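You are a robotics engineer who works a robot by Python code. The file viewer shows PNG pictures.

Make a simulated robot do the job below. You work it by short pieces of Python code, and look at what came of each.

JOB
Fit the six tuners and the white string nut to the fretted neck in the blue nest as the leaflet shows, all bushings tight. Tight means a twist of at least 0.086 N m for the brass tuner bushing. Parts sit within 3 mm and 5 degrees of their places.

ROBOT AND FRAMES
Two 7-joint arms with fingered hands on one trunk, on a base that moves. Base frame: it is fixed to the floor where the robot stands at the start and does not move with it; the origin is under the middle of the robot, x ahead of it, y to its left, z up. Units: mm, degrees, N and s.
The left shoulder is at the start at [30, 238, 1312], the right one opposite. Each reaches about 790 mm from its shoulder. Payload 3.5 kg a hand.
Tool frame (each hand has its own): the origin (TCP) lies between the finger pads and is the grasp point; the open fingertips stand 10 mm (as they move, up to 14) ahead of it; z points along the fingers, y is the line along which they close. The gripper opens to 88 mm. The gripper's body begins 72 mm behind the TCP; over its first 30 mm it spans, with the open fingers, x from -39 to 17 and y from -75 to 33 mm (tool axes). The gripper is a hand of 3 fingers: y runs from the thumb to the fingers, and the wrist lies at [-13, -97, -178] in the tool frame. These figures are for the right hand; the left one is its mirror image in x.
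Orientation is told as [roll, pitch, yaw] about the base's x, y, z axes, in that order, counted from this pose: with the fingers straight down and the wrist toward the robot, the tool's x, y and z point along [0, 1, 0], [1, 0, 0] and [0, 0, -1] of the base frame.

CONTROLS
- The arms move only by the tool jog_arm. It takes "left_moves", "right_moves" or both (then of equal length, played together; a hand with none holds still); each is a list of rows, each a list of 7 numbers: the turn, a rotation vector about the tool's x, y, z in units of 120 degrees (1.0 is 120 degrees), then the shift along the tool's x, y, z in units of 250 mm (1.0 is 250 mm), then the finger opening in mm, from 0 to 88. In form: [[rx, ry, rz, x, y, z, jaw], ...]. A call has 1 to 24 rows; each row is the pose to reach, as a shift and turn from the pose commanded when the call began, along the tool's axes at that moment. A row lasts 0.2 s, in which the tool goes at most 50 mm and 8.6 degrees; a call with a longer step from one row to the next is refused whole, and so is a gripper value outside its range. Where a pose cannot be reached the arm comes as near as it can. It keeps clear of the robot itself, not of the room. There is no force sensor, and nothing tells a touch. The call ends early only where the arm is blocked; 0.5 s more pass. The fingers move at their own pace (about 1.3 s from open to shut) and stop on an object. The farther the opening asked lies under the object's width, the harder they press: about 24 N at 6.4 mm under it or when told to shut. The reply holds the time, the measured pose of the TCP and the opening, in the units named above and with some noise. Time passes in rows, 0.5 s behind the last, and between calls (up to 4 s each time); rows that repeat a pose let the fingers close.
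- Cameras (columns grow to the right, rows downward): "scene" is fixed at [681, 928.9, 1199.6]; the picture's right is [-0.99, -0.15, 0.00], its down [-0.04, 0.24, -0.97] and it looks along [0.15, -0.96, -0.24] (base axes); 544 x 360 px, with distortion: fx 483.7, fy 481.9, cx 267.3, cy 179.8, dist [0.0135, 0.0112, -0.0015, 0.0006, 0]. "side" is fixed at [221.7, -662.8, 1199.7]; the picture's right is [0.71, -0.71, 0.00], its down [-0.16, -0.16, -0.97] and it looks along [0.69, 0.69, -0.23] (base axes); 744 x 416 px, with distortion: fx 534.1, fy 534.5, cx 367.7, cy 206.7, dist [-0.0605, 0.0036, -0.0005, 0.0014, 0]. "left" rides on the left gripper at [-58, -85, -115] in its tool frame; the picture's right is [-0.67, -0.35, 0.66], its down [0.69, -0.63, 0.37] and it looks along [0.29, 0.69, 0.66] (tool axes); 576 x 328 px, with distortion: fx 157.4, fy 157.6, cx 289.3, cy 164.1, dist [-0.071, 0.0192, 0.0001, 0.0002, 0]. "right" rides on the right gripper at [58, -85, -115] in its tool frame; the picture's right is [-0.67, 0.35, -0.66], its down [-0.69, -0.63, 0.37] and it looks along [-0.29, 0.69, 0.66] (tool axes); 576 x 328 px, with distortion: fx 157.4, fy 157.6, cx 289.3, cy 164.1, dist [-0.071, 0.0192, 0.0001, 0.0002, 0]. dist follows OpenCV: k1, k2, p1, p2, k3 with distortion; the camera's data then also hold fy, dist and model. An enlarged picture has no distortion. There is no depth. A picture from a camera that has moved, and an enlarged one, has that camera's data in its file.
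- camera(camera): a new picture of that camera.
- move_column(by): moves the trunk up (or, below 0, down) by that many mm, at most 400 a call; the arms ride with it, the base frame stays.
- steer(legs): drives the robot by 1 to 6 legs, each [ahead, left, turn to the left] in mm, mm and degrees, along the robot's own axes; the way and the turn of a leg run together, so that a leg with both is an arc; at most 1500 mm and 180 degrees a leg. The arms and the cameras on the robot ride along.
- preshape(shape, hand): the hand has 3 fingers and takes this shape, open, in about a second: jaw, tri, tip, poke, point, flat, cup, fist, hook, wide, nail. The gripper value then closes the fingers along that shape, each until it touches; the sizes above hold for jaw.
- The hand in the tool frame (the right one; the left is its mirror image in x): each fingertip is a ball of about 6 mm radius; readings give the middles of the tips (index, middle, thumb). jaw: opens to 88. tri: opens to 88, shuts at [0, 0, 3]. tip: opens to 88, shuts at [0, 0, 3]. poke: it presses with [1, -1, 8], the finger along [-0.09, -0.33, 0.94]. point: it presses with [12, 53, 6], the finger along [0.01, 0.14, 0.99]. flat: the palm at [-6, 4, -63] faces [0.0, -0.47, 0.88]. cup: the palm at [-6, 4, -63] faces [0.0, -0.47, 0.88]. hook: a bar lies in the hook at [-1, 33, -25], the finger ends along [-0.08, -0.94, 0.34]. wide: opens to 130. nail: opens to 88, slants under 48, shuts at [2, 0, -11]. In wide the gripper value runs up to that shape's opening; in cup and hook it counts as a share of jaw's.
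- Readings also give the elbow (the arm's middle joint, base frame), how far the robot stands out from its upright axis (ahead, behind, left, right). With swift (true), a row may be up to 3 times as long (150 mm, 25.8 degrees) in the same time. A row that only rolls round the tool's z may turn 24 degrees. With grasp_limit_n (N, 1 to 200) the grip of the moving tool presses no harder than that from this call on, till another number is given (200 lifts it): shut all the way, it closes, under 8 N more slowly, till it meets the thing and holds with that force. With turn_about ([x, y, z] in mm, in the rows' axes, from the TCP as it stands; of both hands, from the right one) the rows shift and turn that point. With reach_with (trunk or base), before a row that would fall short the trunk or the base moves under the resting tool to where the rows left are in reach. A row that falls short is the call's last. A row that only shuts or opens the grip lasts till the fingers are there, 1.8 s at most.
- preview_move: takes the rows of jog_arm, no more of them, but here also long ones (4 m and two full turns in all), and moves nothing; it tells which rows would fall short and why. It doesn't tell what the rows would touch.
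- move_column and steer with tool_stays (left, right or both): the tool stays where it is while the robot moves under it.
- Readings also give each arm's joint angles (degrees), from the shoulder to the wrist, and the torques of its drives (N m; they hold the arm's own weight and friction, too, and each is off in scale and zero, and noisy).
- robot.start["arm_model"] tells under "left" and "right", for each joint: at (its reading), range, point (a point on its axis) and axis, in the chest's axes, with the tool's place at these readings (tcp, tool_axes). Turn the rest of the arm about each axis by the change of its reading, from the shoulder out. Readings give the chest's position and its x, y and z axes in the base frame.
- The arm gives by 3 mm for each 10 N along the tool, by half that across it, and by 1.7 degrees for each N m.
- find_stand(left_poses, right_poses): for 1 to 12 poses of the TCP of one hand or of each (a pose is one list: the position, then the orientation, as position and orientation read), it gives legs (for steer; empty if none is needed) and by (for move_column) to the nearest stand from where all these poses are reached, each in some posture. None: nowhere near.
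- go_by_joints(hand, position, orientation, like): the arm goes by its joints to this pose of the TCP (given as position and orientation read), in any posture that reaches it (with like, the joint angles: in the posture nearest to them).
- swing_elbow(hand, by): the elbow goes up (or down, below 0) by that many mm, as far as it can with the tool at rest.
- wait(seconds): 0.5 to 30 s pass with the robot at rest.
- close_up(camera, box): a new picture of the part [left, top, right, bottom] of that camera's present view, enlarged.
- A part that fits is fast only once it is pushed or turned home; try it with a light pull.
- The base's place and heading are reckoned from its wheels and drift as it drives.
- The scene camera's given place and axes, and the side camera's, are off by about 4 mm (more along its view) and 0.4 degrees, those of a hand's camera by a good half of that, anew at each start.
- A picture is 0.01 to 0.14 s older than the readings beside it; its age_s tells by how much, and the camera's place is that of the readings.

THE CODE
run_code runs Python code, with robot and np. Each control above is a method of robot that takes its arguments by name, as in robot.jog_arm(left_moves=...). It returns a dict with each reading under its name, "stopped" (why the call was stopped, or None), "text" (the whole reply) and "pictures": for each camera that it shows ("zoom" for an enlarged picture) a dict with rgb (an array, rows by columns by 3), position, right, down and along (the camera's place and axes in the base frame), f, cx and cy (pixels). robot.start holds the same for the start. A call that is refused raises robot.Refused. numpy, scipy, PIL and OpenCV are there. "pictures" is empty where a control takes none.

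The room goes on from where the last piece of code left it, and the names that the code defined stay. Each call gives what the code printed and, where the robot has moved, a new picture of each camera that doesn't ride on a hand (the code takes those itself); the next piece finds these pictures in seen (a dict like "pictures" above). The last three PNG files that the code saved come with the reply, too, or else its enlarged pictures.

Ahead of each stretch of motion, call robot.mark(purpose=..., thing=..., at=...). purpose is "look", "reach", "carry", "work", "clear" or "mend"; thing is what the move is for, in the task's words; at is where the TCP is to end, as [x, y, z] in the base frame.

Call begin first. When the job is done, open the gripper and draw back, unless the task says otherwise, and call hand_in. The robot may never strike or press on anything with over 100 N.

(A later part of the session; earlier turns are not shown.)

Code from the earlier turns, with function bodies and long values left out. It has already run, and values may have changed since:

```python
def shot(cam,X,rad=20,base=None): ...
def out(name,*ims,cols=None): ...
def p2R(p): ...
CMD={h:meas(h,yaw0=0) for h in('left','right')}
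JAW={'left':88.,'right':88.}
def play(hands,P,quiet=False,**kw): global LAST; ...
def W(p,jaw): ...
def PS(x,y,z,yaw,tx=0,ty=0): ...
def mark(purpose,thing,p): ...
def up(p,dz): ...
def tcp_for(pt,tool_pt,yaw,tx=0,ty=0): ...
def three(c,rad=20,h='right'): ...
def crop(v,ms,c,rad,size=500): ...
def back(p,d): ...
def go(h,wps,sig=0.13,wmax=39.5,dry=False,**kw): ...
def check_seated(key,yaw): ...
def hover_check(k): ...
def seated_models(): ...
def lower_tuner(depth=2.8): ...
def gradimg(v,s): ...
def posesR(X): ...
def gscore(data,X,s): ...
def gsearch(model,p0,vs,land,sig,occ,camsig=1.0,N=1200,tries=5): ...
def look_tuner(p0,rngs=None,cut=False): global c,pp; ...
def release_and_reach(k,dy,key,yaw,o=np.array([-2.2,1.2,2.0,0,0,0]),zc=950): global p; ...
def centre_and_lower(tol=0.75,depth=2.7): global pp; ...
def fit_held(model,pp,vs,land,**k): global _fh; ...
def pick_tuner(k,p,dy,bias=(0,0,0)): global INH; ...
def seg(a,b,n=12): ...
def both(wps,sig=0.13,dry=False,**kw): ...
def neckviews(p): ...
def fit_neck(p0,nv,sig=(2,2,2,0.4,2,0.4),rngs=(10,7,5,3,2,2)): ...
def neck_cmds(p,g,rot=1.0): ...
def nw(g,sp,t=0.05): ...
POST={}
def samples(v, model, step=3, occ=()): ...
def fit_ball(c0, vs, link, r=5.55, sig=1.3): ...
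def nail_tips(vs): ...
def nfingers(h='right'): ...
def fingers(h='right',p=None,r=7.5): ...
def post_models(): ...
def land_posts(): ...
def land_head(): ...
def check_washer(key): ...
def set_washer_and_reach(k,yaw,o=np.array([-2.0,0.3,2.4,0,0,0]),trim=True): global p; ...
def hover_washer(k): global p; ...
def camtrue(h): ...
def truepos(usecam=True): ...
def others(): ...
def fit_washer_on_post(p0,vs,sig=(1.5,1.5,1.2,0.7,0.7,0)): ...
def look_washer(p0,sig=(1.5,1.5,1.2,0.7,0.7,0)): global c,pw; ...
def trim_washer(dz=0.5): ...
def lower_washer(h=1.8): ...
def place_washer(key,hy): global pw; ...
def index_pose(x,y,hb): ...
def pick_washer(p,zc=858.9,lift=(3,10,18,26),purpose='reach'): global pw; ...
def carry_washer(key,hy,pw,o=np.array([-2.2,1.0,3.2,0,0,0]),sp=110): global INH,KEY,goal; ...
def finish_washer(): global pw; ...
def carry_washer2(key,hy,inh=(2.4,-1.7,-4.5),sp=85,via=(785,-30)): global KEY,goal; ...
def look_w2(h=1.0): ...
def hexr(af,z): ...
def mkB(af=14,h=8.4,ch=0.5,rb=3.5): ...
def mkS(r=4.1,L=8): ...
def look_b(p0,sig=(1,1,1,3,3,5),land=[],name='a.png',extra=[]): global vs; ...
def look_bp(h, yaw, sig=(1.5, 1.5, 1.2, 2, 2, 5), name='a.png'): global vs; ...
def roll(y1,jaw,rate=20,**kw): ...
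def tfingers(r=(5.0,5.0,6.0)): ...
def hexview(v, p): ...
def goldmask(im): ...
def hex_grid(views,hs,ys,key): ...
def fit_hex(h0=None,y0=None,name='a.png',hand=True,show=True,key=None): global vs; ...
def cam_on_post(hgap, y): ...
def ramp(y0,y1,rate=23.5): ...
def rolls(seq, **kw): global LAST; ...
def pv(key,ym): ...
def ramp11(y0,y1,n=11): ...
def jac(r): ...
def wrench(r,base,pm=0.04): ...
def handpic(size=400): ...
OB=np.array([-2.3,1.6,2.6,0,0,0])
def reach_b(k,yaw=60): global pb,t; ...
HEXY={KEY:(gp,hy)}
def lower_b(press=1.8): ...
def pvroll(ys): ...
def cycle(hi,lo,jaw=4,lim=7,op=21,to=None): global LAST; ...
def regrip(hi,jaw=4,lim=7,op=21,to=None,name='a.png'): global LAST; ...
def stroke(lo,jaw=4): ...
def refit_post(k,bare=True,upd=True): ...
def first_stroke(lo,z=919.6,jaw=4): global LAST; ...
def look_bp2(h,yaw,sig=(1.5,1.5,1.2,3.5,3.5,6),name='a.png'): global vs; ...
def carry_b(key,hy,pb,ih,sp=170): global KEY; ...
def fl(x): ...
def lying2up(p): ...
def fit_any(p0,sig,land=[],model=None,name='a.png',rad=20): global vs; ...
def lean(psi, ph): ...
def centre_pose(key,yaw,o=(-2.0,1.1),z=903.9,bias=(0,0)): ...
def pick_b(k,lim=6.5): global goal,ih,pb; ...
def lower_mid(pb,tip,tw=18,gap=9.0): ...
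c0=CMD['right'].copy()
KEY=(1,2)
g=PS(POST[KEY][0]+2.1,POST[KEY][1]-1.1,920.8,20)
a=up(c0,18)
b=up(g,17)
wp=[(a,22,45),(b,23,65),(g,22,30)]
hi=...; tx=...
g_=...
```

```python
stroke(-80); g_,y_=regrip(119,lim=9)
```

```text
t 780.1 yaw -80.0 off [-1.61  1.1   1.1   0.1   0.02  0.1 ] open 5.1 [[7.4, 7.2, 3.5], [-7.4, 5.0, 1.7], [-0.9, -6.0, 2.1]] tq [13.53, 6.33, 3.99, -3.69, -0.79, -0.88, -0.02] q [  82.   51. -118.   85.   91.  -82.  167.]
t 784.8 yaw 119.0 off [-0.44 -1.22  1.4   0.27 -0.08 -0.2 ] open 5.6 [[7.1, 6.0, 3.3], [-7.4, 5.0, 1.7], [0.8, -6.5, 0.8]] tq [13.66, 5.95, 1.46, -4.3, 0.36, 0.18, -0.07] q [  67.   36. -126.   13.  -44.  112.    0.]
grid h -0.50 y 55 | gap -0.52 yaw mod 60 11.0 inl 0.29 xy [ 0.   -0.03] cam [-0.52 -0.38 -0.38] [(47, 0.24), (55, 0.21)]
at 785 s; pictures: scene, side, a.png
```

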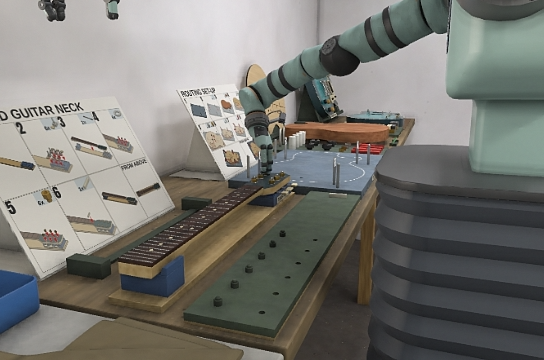

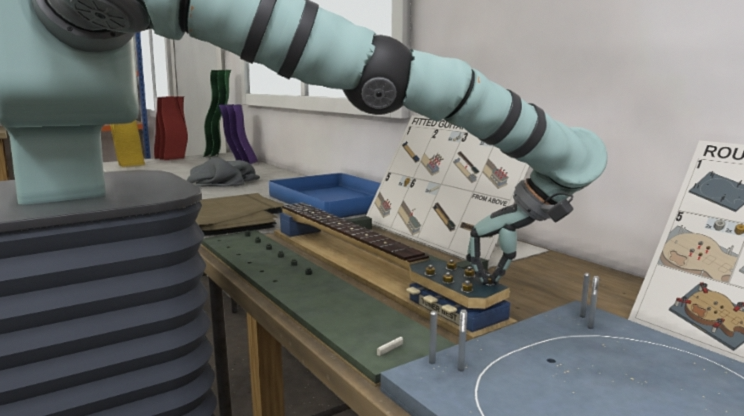

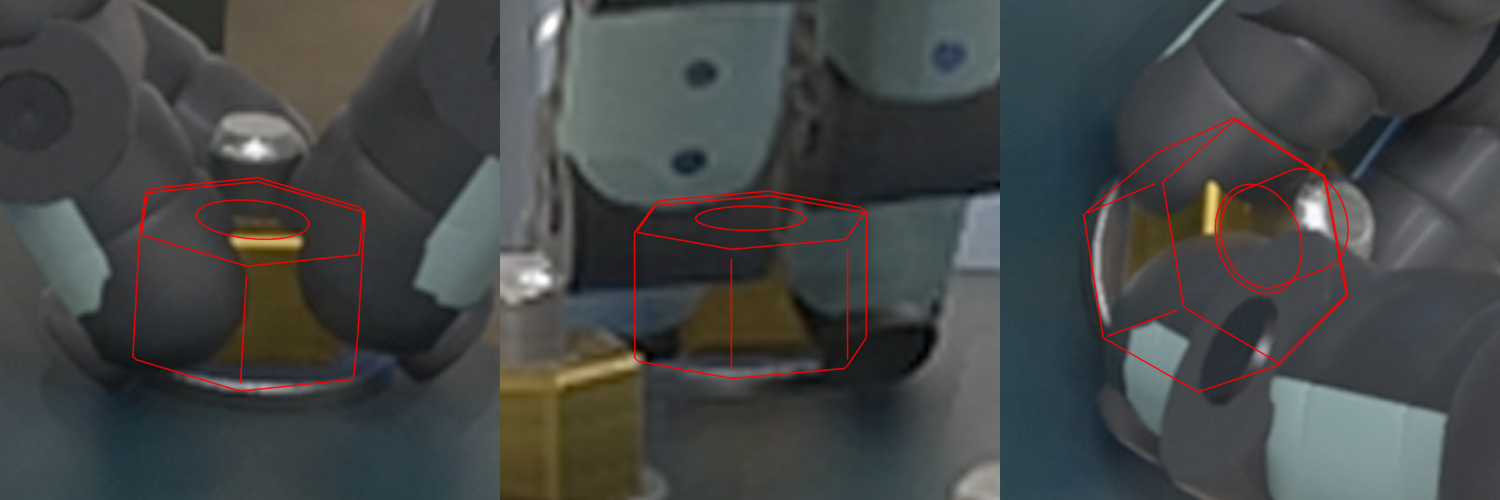

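```python
h0=handpic(500); r=stroke(-55); h1=handpic(500)
r=rolls([(-55,21)])
print(fit_hex()); out('b.png',h0,h1,*fit_hex.raw[::2],cols=4)
```

```text
t 787.3 yaw -55.0 off [-1.45  0.82  2.7   0.34 -0.13 -0.1 ] open 2.2 [[6.9, 5.0, 3.9], [-7.6, 8.1, 3.3], [0.1, -9.3, 3.1]] tq [11.03, 4.36, 3.85, -1.51, 0.03, -0.17, -0.02] q [  79.   58. -117.   94.   68.  -72.  152.]
t 788.6 yaw -55.0 off [-2.42 -1.    2.    0.34 -0.13 -0.  ] open 18.4 [[8.4, 16.3, 4.1], [-6.8, 17.4, 3.5], [0.2, -16.9, 3.0]] tq [11.8, 6.08, 4.18, -2.01, -0.32, -0.36, -0.04] q [  79.   58. -117.   94.   68.  -72.  152.]
grid h 0.25 y 45 | gap 0.47 yaw mod 60 48.1 inl 0.67 xy [0.04 0.03] cam [-0.42 -0.28 -0.16] [(49, 0.65), (48, 0.64)]
(np.float64(0.4709359483338176), np.float64(48.10324564492992))
at 789 s; pictures: scene, side, a.png, b.png
```

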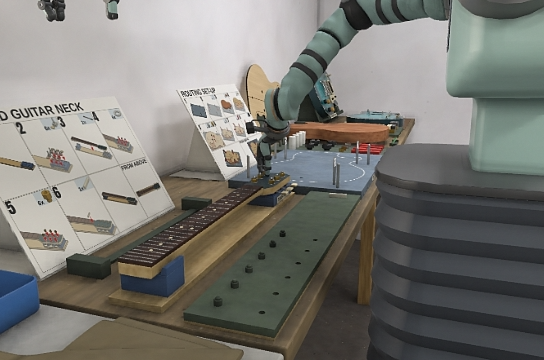

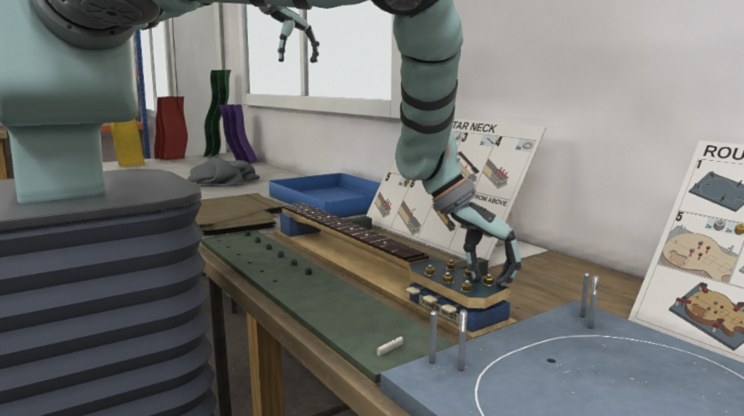

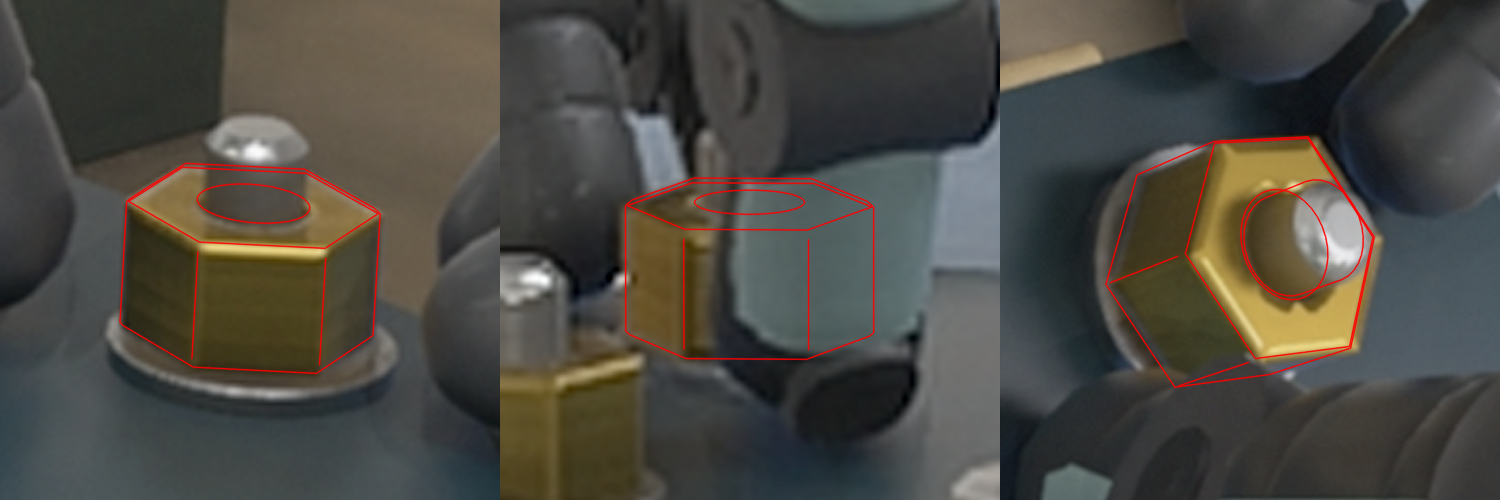

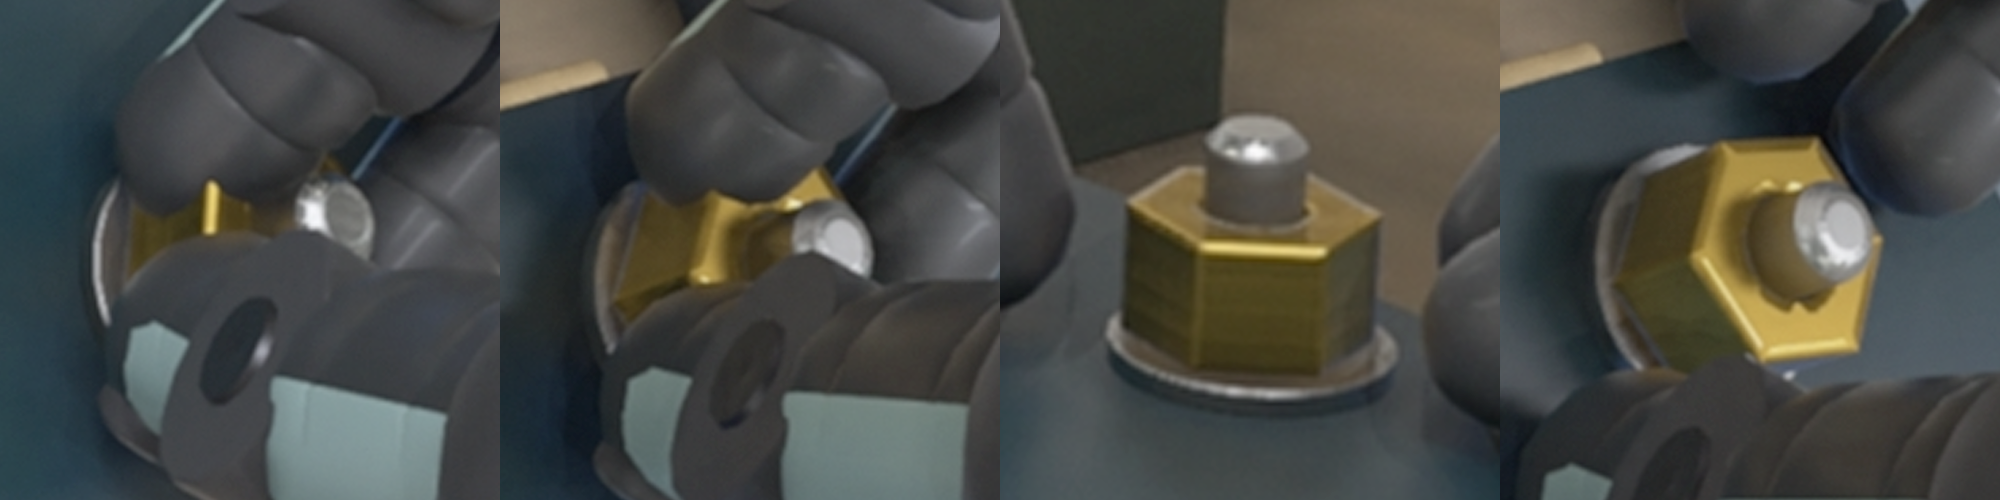

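```python
L=[]
for k in [(0,0),(0,1),(0,2),(1,0),(1,1),(1,2)]:
    c=np.r_[POST[k][:2],919]; v=shot('side',c,14); L.append(crop(v,[],c,11,600))
out('a.png',*L,cols=3)
for k in [(0,0),(0,1),(0,2),(1,0)]: print(k,HEXY.get(k)); fit_hex(hand=False,key=k,show=False)
```

```text
(0, 0) (np.float64(-0.444696333431466), np.float64(20.149885046690162))
grid h -0.50 y 30 | gap -0.49 yaw mod 60 24.1 inl 0.79 xy [-0.05 -0.  ] cam [0. 0. 0.] [(25, 0.76), (27, 0.71)]
(0, 1) (np.float64(-0.4721446850172697), np.float64(51.27410024606221))
grid h -0.50 y 50 | gap -0.57 yaw mod 60 50.3 inl 0.79 xy [-0.13 -0.  ] cam [0. 0. 0.] [(49, 0.77), (53, 0.74)]
(0, 2) (np.float64(-0.30546999126534047), np.float64(20.90355990950713))
grid h -0.50 y 20 | gap -0.43 yaw mod 60 15.1 inl 0.78 xy [ 0.   -0.15] cam [0. 0. 0.] [(20, 0.77), (21, 0.76)]
(1, 0) (0.07, 42.4)
grid h -0.50 y 45 | gap -0.58 yaw mod 60 42.9 inl 0.76 xy [-0.15 -0.03] cam [0. 0. 0.] [(44, 0.75), (48, 0.67)]
at 789 s; pictures: a.png
```

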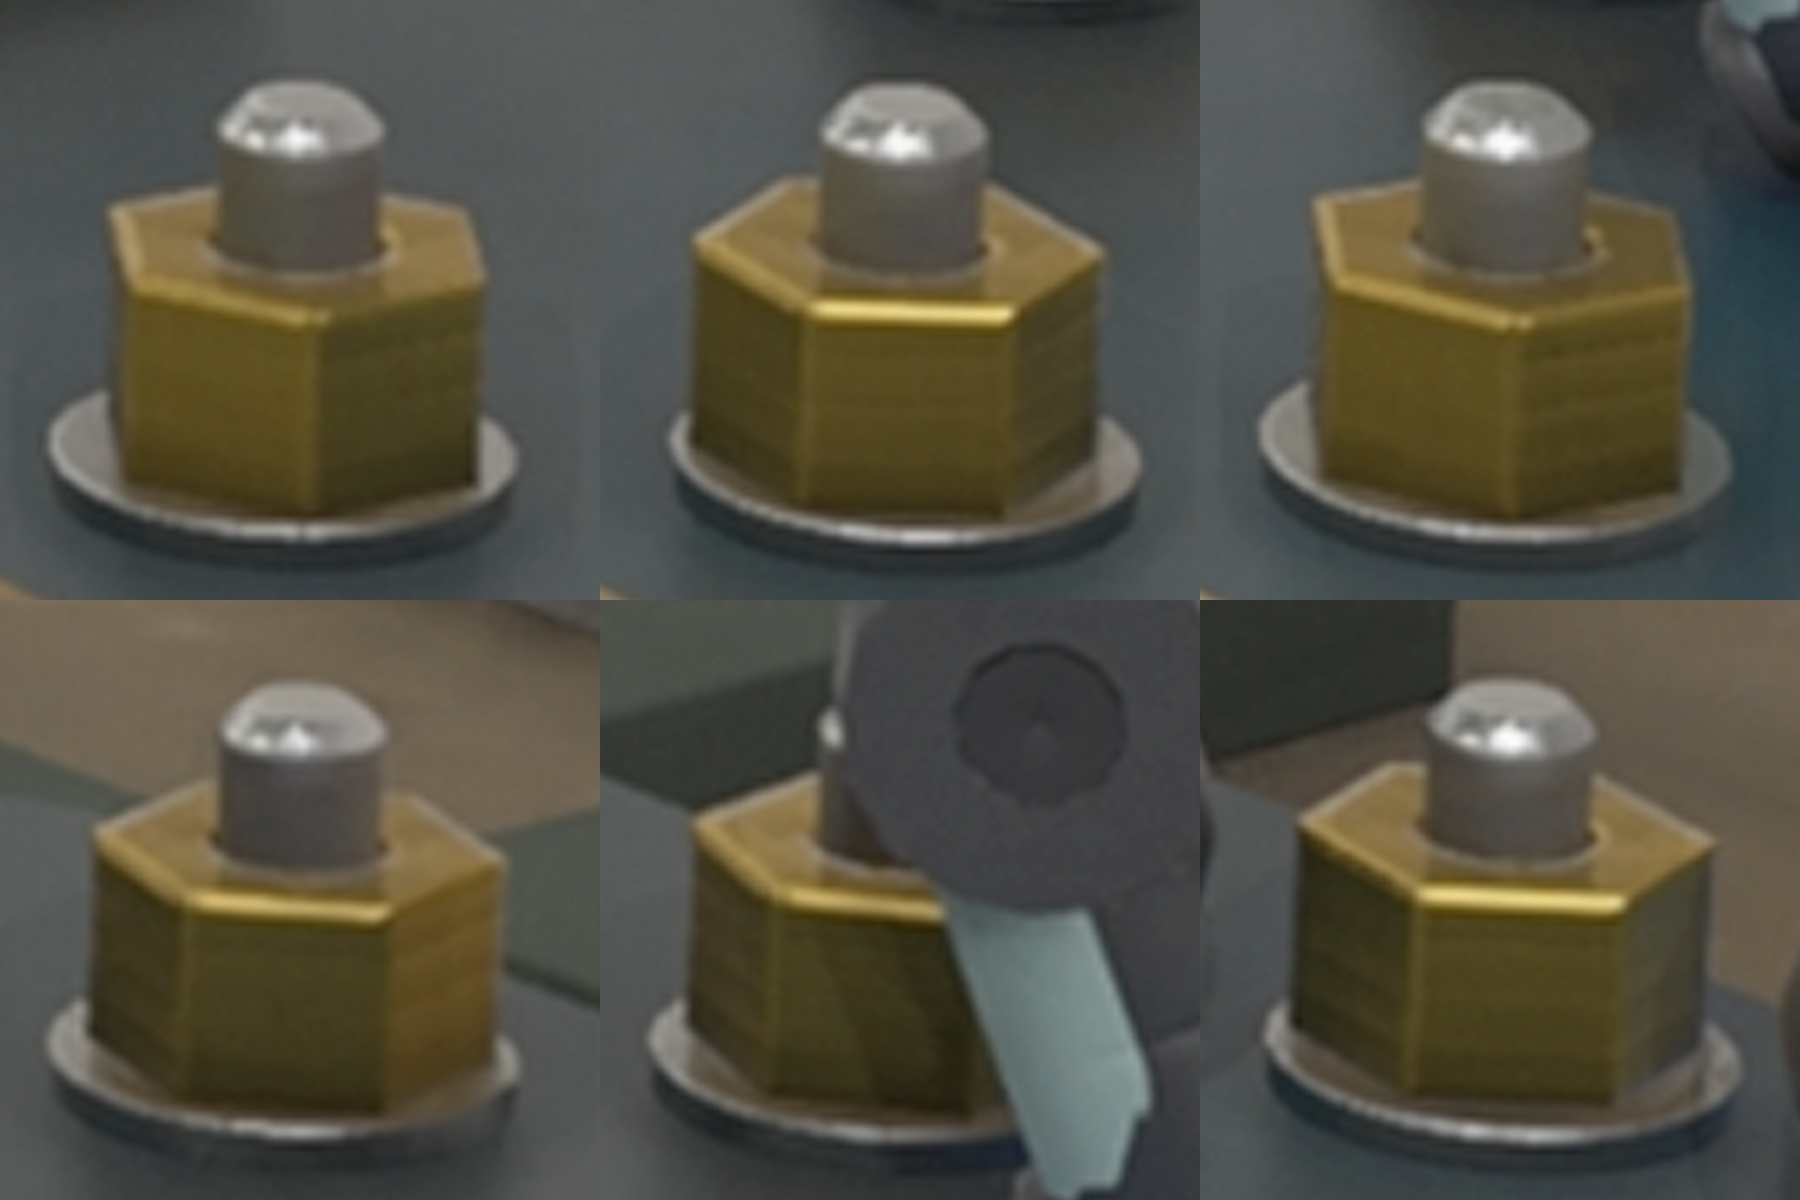

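```python
print(regrip(110,lim=9,to=np.r_[POST[KEY][:2]+[1.8,-1.1],919.6])); h0=handpic(500)
r=stroke(-15); h1=handpic(500)
r=rolls([(-15,21)])
print(fit_hex()); c=np.r_[POST[KEY][:2],919]; out('b.png',h0,h1,crop(shot('side',c,14),[],c,11,600)[:500,50:550],cols=3)
```

```text
792.8 [-0.59 -1.02  0.4   0.29 -0.22 -0.3 ] 4.8 [[6.8, 6.6, 3.2], [-7.7, 7.6, 2.7], [0.6, -7.4, 2.0]]
grid h -0.50 y 0 | gap -0.52 yaw mod 60 53.4 inl 0.32 xy [-0.01 -0.01] cam [-0.37 -0.52 -0.49] [(56, 0.31), (47, 0.27)]
(np.float64(-0.5165426657949865), np.float64(53.352483639180065))
t 795.3 yaw -15.000000000000014 off [-1.25 -0.24  1.5   0.14 -0.25 -0.1 ] open 2.7 [[8.5, 5.3, 3.1], [-7.7, 7.6, 2.7], [0.0, -8.7, 2.0]] tq [11.7, 4.79, 4.59, -2.19, -0.3, -0.17, -0.06] q [  79.   67. -122.   98.   35.  -41.  125.]
t 796.6 yaw -15.0 off [-1.62  0.1   3.2   0.04 -0.22 -0.1 ] open 20.7 [[7.3, 15.0, 2.3], [-7.0, 15.6, 3.4], [0.6, -17.0, 1.5]] tq [11.11, 5.76, 4.06, -2.16, -0.26, -0.3, -0.05] q [  79.   67. -122.   98.   35.  -41.  125.]
grid h -0.25 y 45 | gap -0.19 yaw mod 60 46.0 inl 0.68 xy [-0.01 -0.06] cam [-0.77 -0.41  0.47] [(44, 0.67), (42, 0.61)]
(np.float64(-0.18581967954537504), np.float64(46.01687863428556))
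at 797 s; pictures: scene, side, a.png, b.png
```

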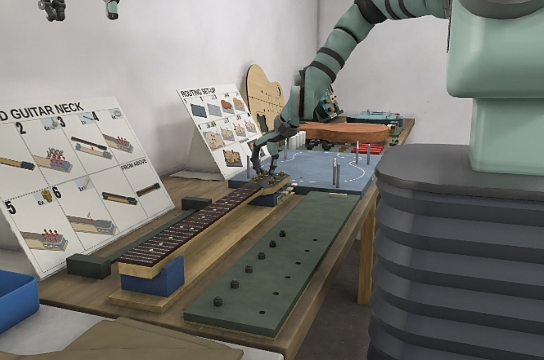

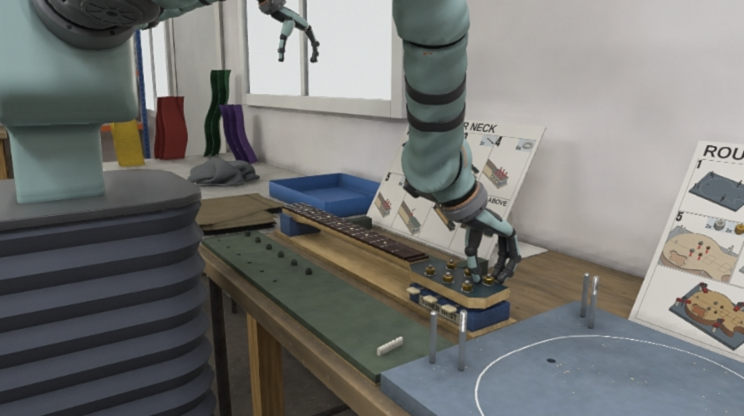

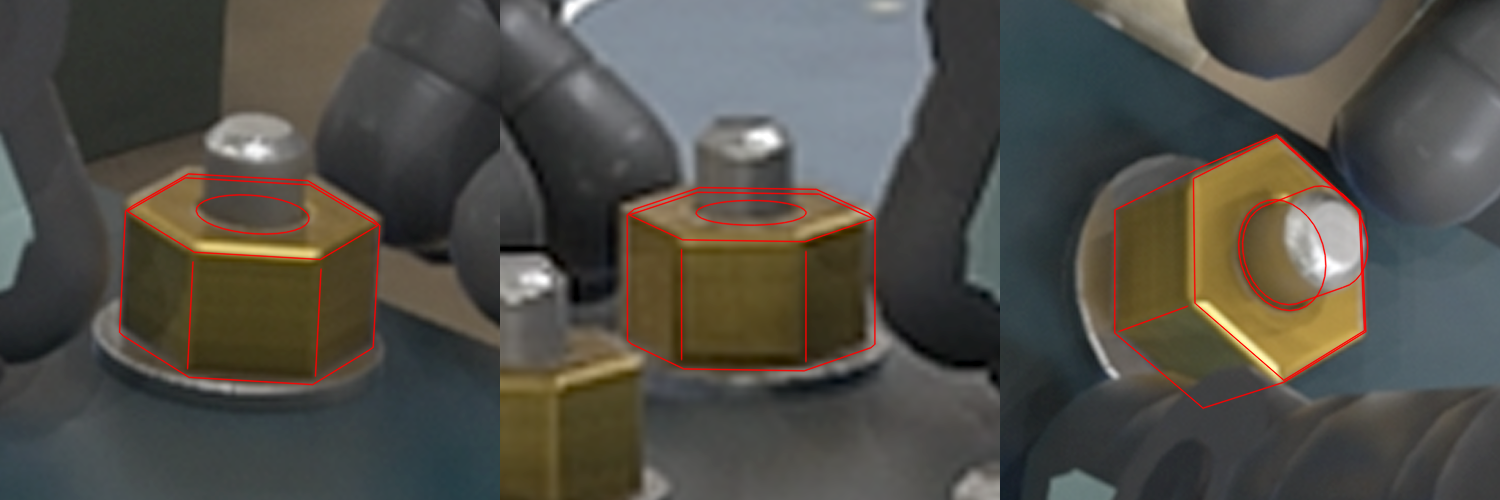

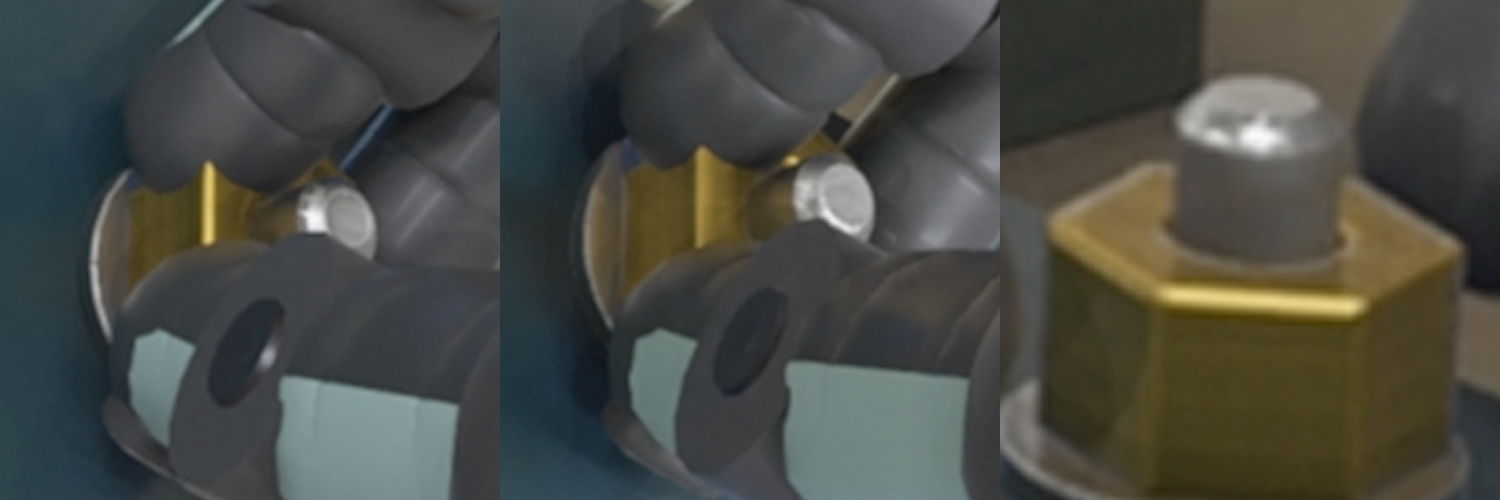

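```python
HEXY[(1,2)]=(-0.19,46.0)
NC=np.array([2.4,-2.0,0])
def npose(key,yaw,z=910.0,o=(-2.0,0.9)):
    g=tcp_for(np.r_[POST[key][:2],0],NC,yaw); g[:2]-=o; g[2]=z; return g
c0=CMD['right'].copy(); g=npose((1,2),48); print(g)
a=up(c0,21); a[5]+=22
mark('reach','brass tuner bushing',g+OB)
go('right',[(a,24,45)],sig=0.1)
LAST=robot.preshape(shape='nail',hand='right'); JAW['right']=88
b=up(g,18)
r=go('right',[(up(g,27),15,30,0.9),(b,15,25)],sig=0.1); print(r['right_fingertips'])
c=np.r_[POST[KEY][:2],925]; vs=three(c,26)
out('a.png',*[crop(v,[],c,24,600) for v in vs])
res=nail_tips(vs); print('mid',(res[0]+res[1])/2-POST[KEY][:3])
```

```text
[906.6 -99.6 910.    0.    0.   48. ]
t 797.9 right cmd [903.28 -99.68 940.6    0.     0.     7.  ] meas-cmd [-1.62  1.12  1.8   0.19  0.12 -0.1 ] open 23.4 elbow [ 642. -204. 1348.] q [  83.   71. -126.   97.   24.  -20.  106.]
t 801.1 right cmd [906.6 -99.6 928.    0.    0.   48. ] meas-cmd [-3.25  0.76  1.8   0.28  0.02  0.1 ] open 18.6 elbow [ 653. -196. 1325.] q [  78.   67. -123.   77.   -2.   26.   75.]
[[1.4, 12.3, -11.0], [-6.7, -3.7, -38.6], [2.1, -17.3, -12.1]]
tip 0 [911.09 -87.74 942.3 ] [0.57 1.06 1.45] 0.53
tip 2 [ 891.71 -109.5   943.26] [1.48 0.87 1.41] 0.49
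mid [-0.08 -0.05 16.11]
at 801 s; pictures: scene, side, a.png
```

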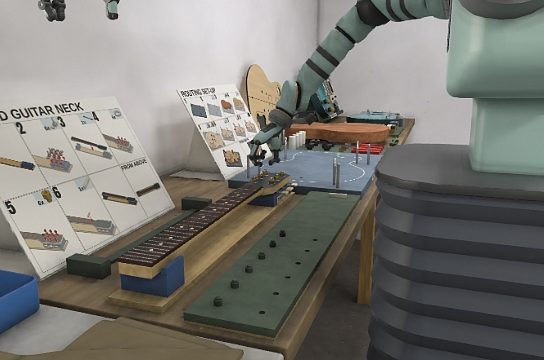

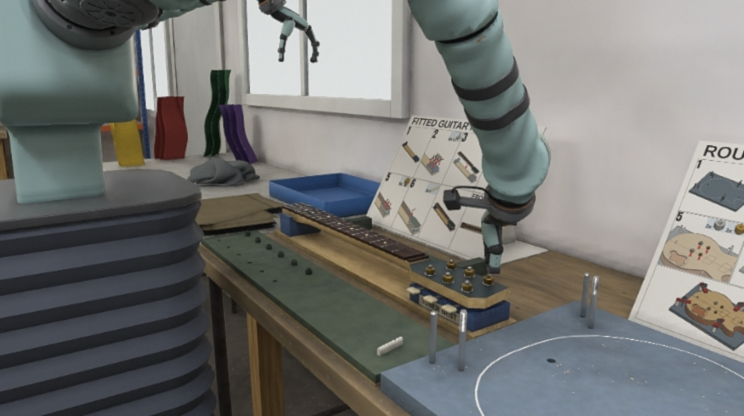

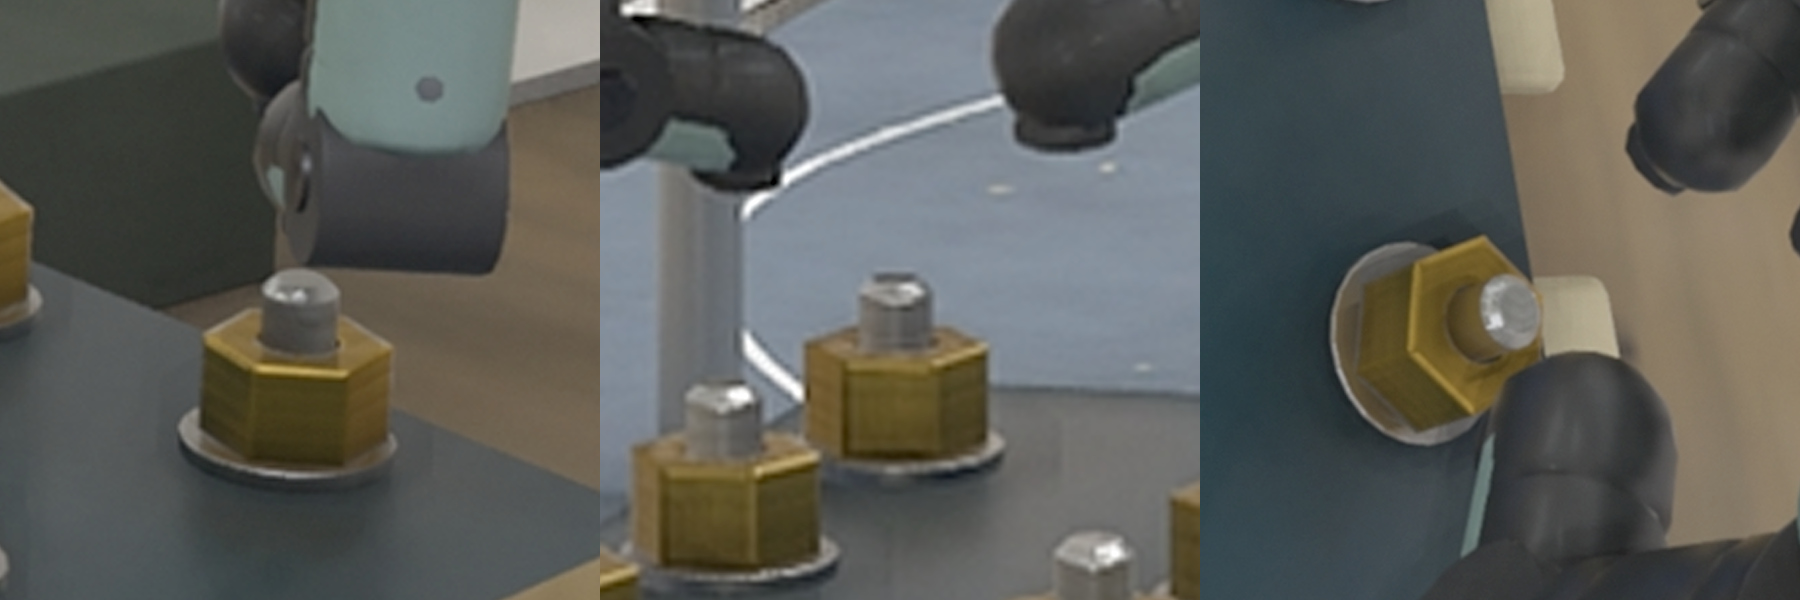

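```python
g[2]=909.3
go('right',[(up(g,4),14,30),(g,14,15)],sig=0.08,quiet=True); rb=LAST
mark('work','brass tuner bushing',g+OB)
r=play(['right'],np.array([W(g,0)]),grasp_limit_n=20); print(r['right_fingertips'],r['right_joint torques'],rb['right_joint torques'])
c=np.r_[POST[KEY][:2],920]; vs=three(c,20)
out('a.png',*[crop(v,[],c,18,600) for v in vs])
print([k for k in robot.camera(camera='right')])
```

```text
t 803.8 right cmd [906.6 -99.6 909.3   0.    0.   48. ] meas-cmd [-3.04 -0.32  4.4   0.28  0.02  0.1 ] open 6.7 elbow [ 657. -195. 1304.] q [  74.   66. -121.   74.   -1.   26.   73.]
[[3.3, 8.1, -9.2], [-7.7, -2.5, -44.8], [1.2, -12.6, -11.2]] [11.23, 6.05, 3.14, -3.46, -0.06, -0.25, -0.03] [11.0, 6.07, 3.79, -2.75, 0.07, -0.14, -0.04]
['stopped', 'text', 'taken', 'pictures']
at 804 s; pictures: scene, side, a.png
```

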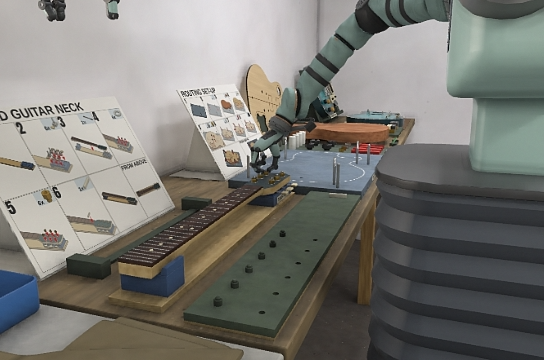

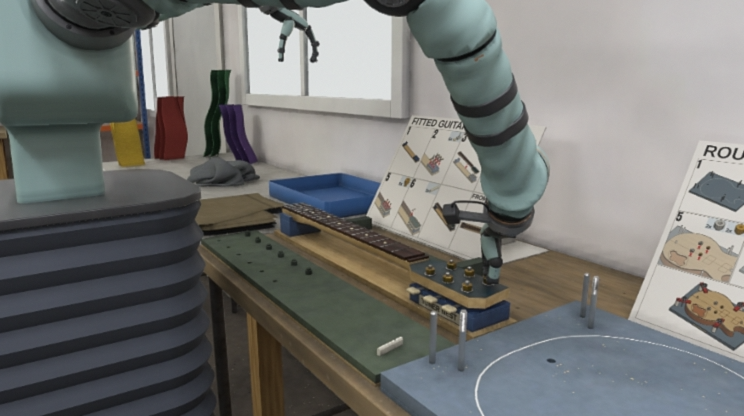

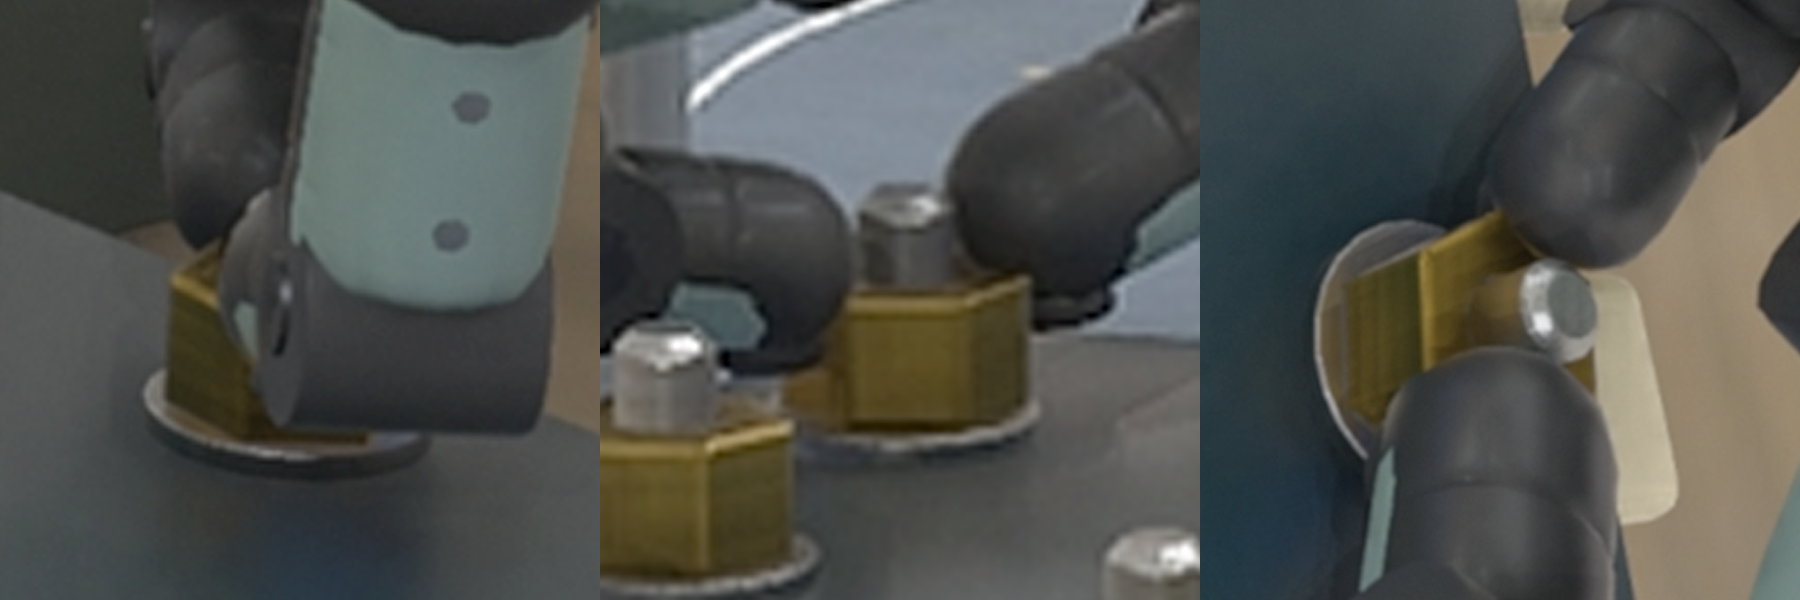

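```python
def nturn(y1,jaw=0,rate=30,**kw):
    c0=CMD['right'].copy(); piv=c0[:3]+p2R(c0)@NC; n=max(2,int(np.ceil(abs(y1-c0[5])/(rate*0.2)))); P=[]
    w=np.ones(n); 
    if n>3: w[0]=w[-1]=0.6
    for y in c0[5]+(y1-c0[5])*np.cumsum(w)/w.sum():
        p=tcp_for(piv,NC,y); P.append(W(p,jaw))
    return play(['right'],np.array(P),**kw)
def snap(rad=18,size=500):
    c=np.r_[POST[KEY][:2],920]; v=three(c,rad+2); return [crop(a,[],c,rad,size) for a in v]
s0=snap()
r1=nturn(18); print(r1['right_fingertips'],r1['right_joint torques'])
s1=snap(); out('a.png',*s0,*s1,cols=3)
```

```text
t 805.3 right cmd [ 906.12 -101.14  909.3     0.      0.     18.  ] meas-cmd [-2.65 -0.43  3.1   0.35 -0.1  -0.1 ] open 7.1 elbow [ 643. -205. 1315.] q [  74.   69. -119.   88.   18.   -8.   93.]
[[3.3, 8.1, -9.2], [-7.4, -1.7, -49.3], [1.2, -12.7, -10.7]] [9.78, 5.35, 4.44, -2.08, -0.11, 0.01, 0.0]
at 805 s; pictures: scene, side, a.png
```

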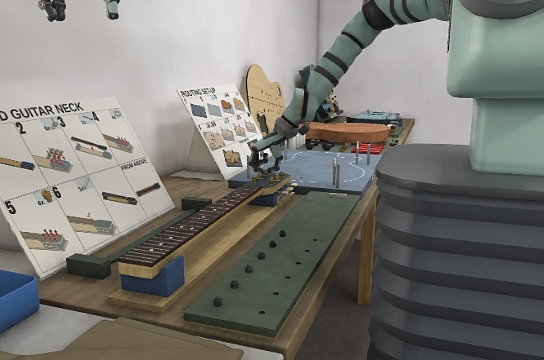

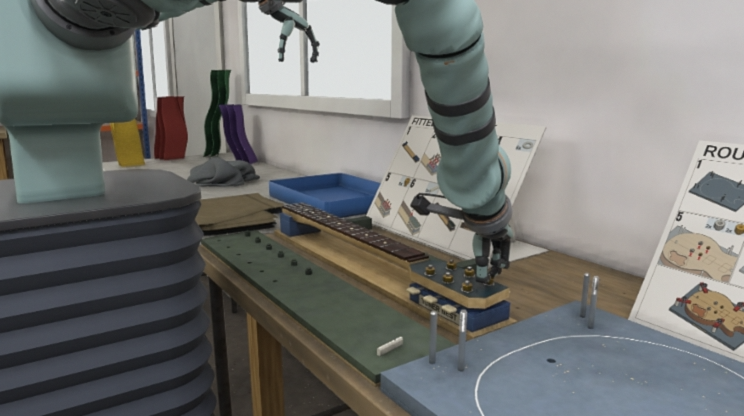

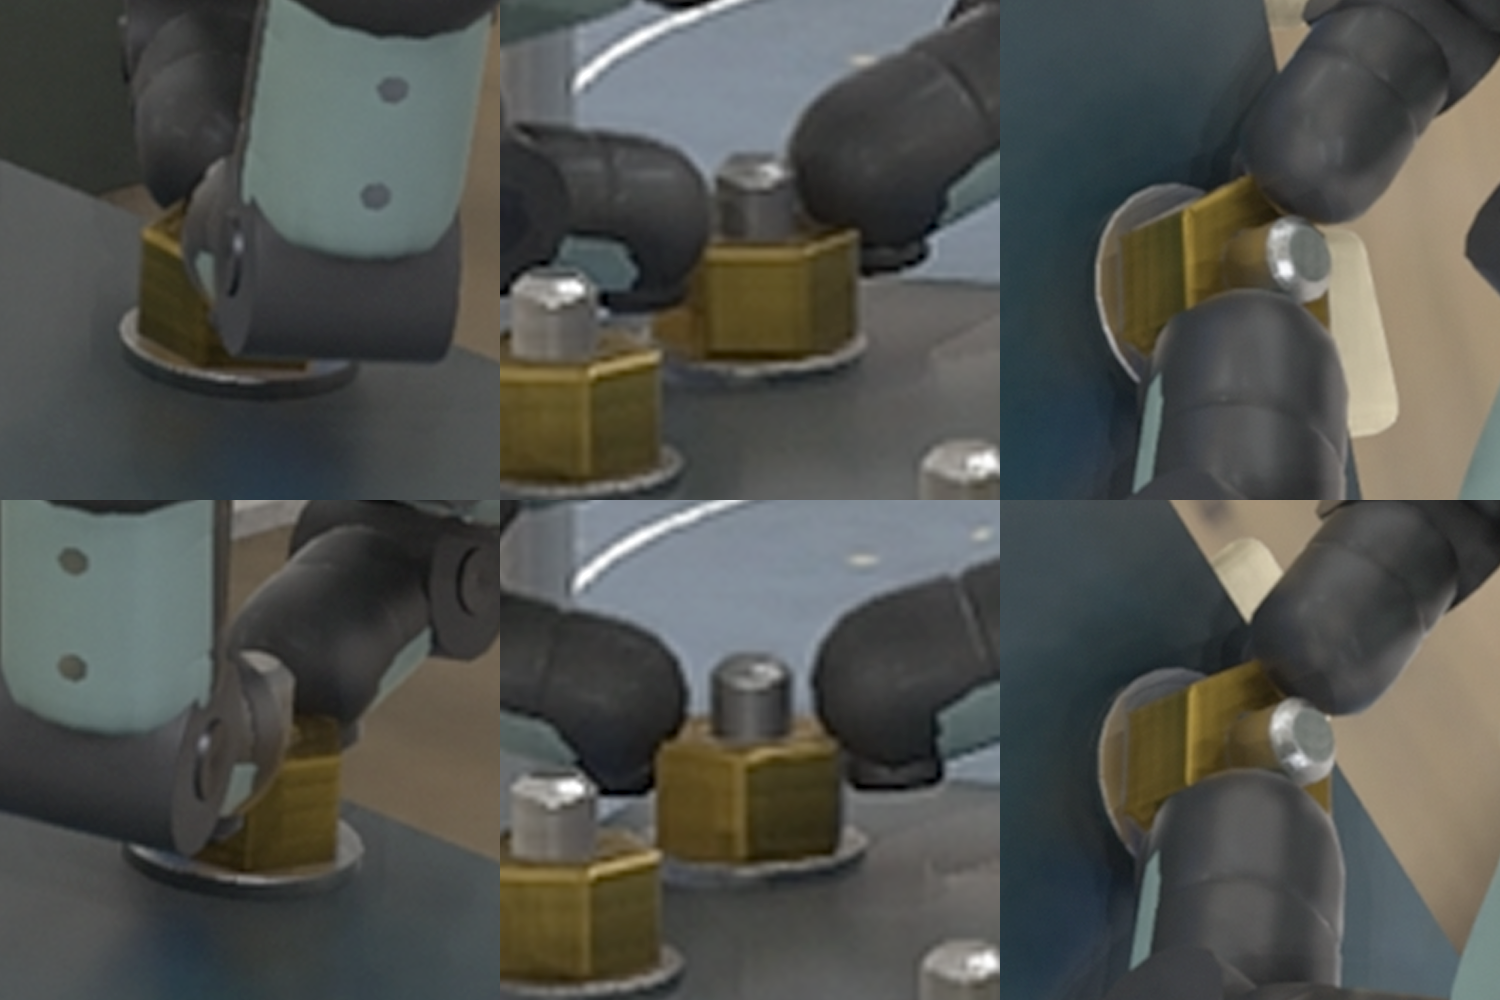

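```python
r2=nturn(-17); print(r2['right_fingertips'],r2['right_joint torques'])
s2=snap(); out('a.png',*s1,*s2,cols=3)
```

```text
t 806.9 right cmd [ 904.69 -102.36  909.3     0.      0.    -17.  ] meas-cmd [-2.01 -0.38  4.1   0.38  0.2  -0.3 ] open 7.1 elbow [ 652. -199. 1308.] q [  73.   68. -114.   96.   39.  -44.  121.]
[[3.3, 8.1, -9.2], [-7.4, -1.7, -49.3], [1.7, -12.4, -12.2]] [9.77, 4.25, 4.75, -1.07, -0.08, 0.11, 0.01]
at 807 s; pictures: scene, side, a.png
```

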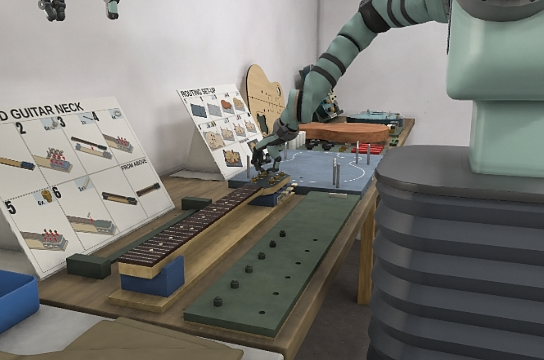

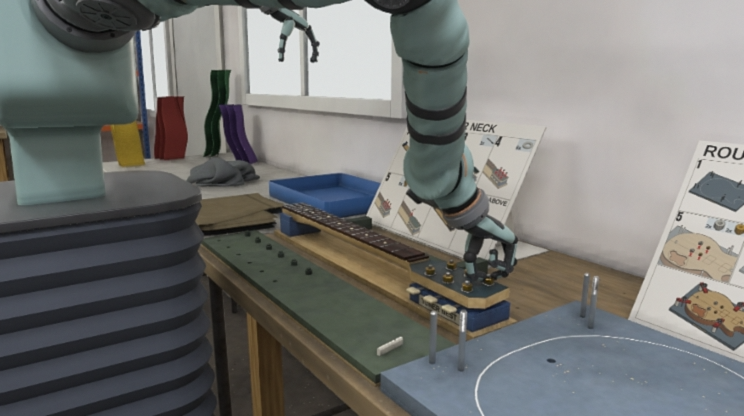

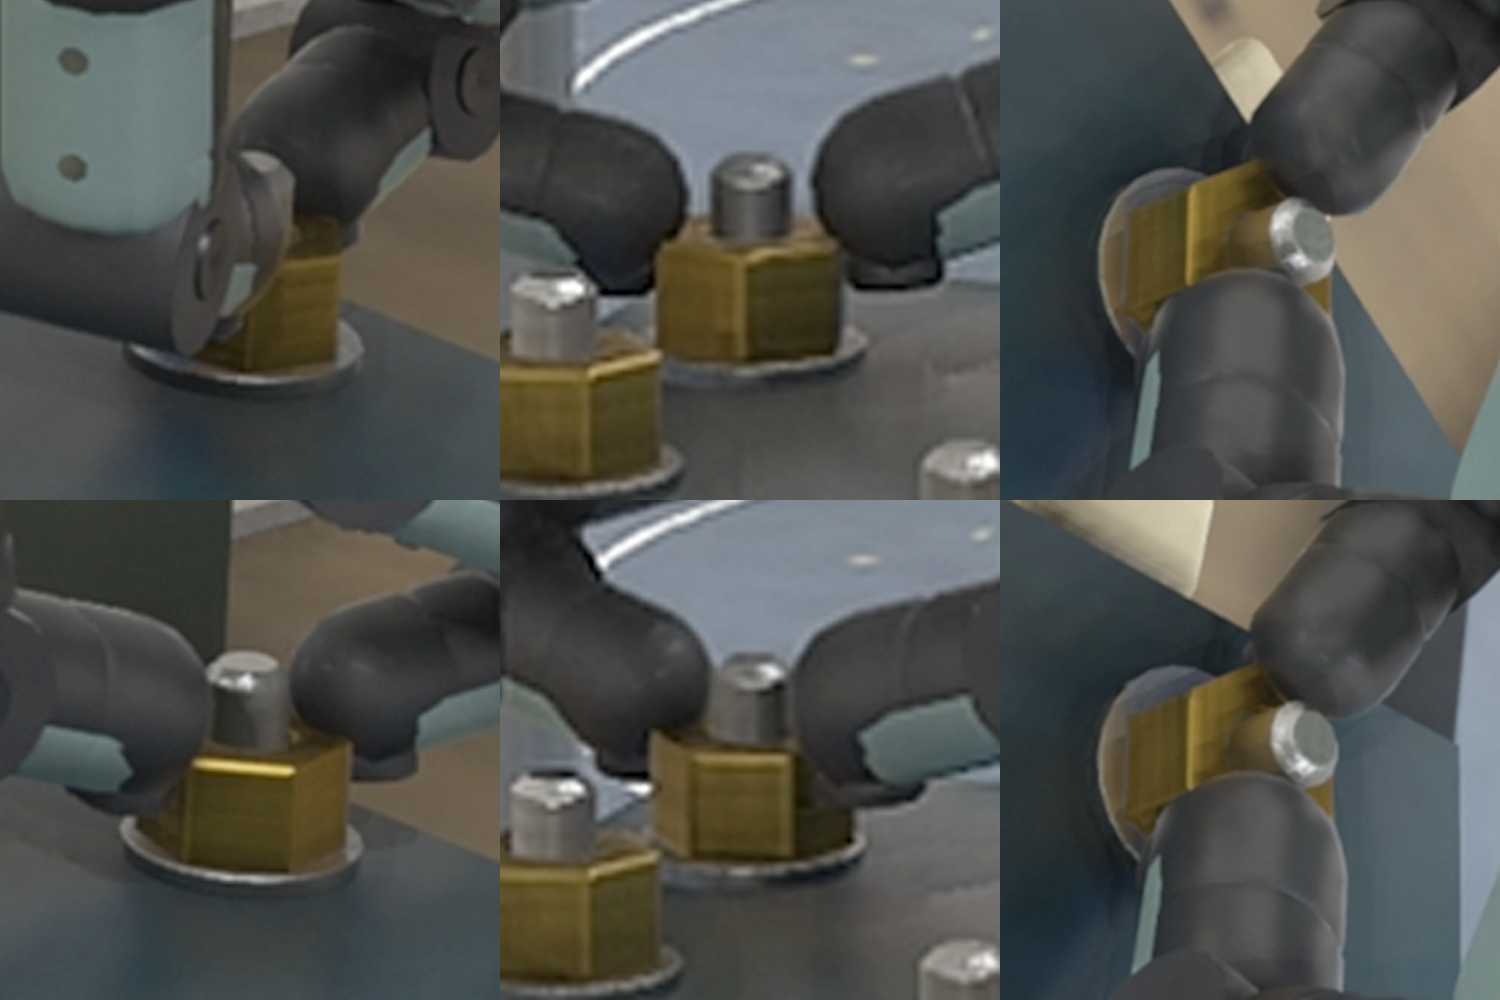

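```python
r3=nturn(-52); print(r3['right_fingertips'],r3['right_joint torques'])
s3=snap(); out('a.png',*s2,*s3,cols=3)
```

```text
t 808.4 right cmd [ 902.82 -102.53  909.3     0.      0.    -52.  ] meas-cmd [-1.24  0.19  3.7   0.22  0.04 -0.4 ] open 6.9 elbow [ 679. -172. 1295.] q [  73.   60. -110.   93.   64.  -73.  148.]
[[3.3, 8.1, -9.2], [-7.4, -1.7, -49.3], [0.0, -12.6, -10.9]] [11.16, 3.89, 5.39, -1.12, -0.24, 0.25, -0.05]
at 808 s; pictures: scene, side, a.png
```

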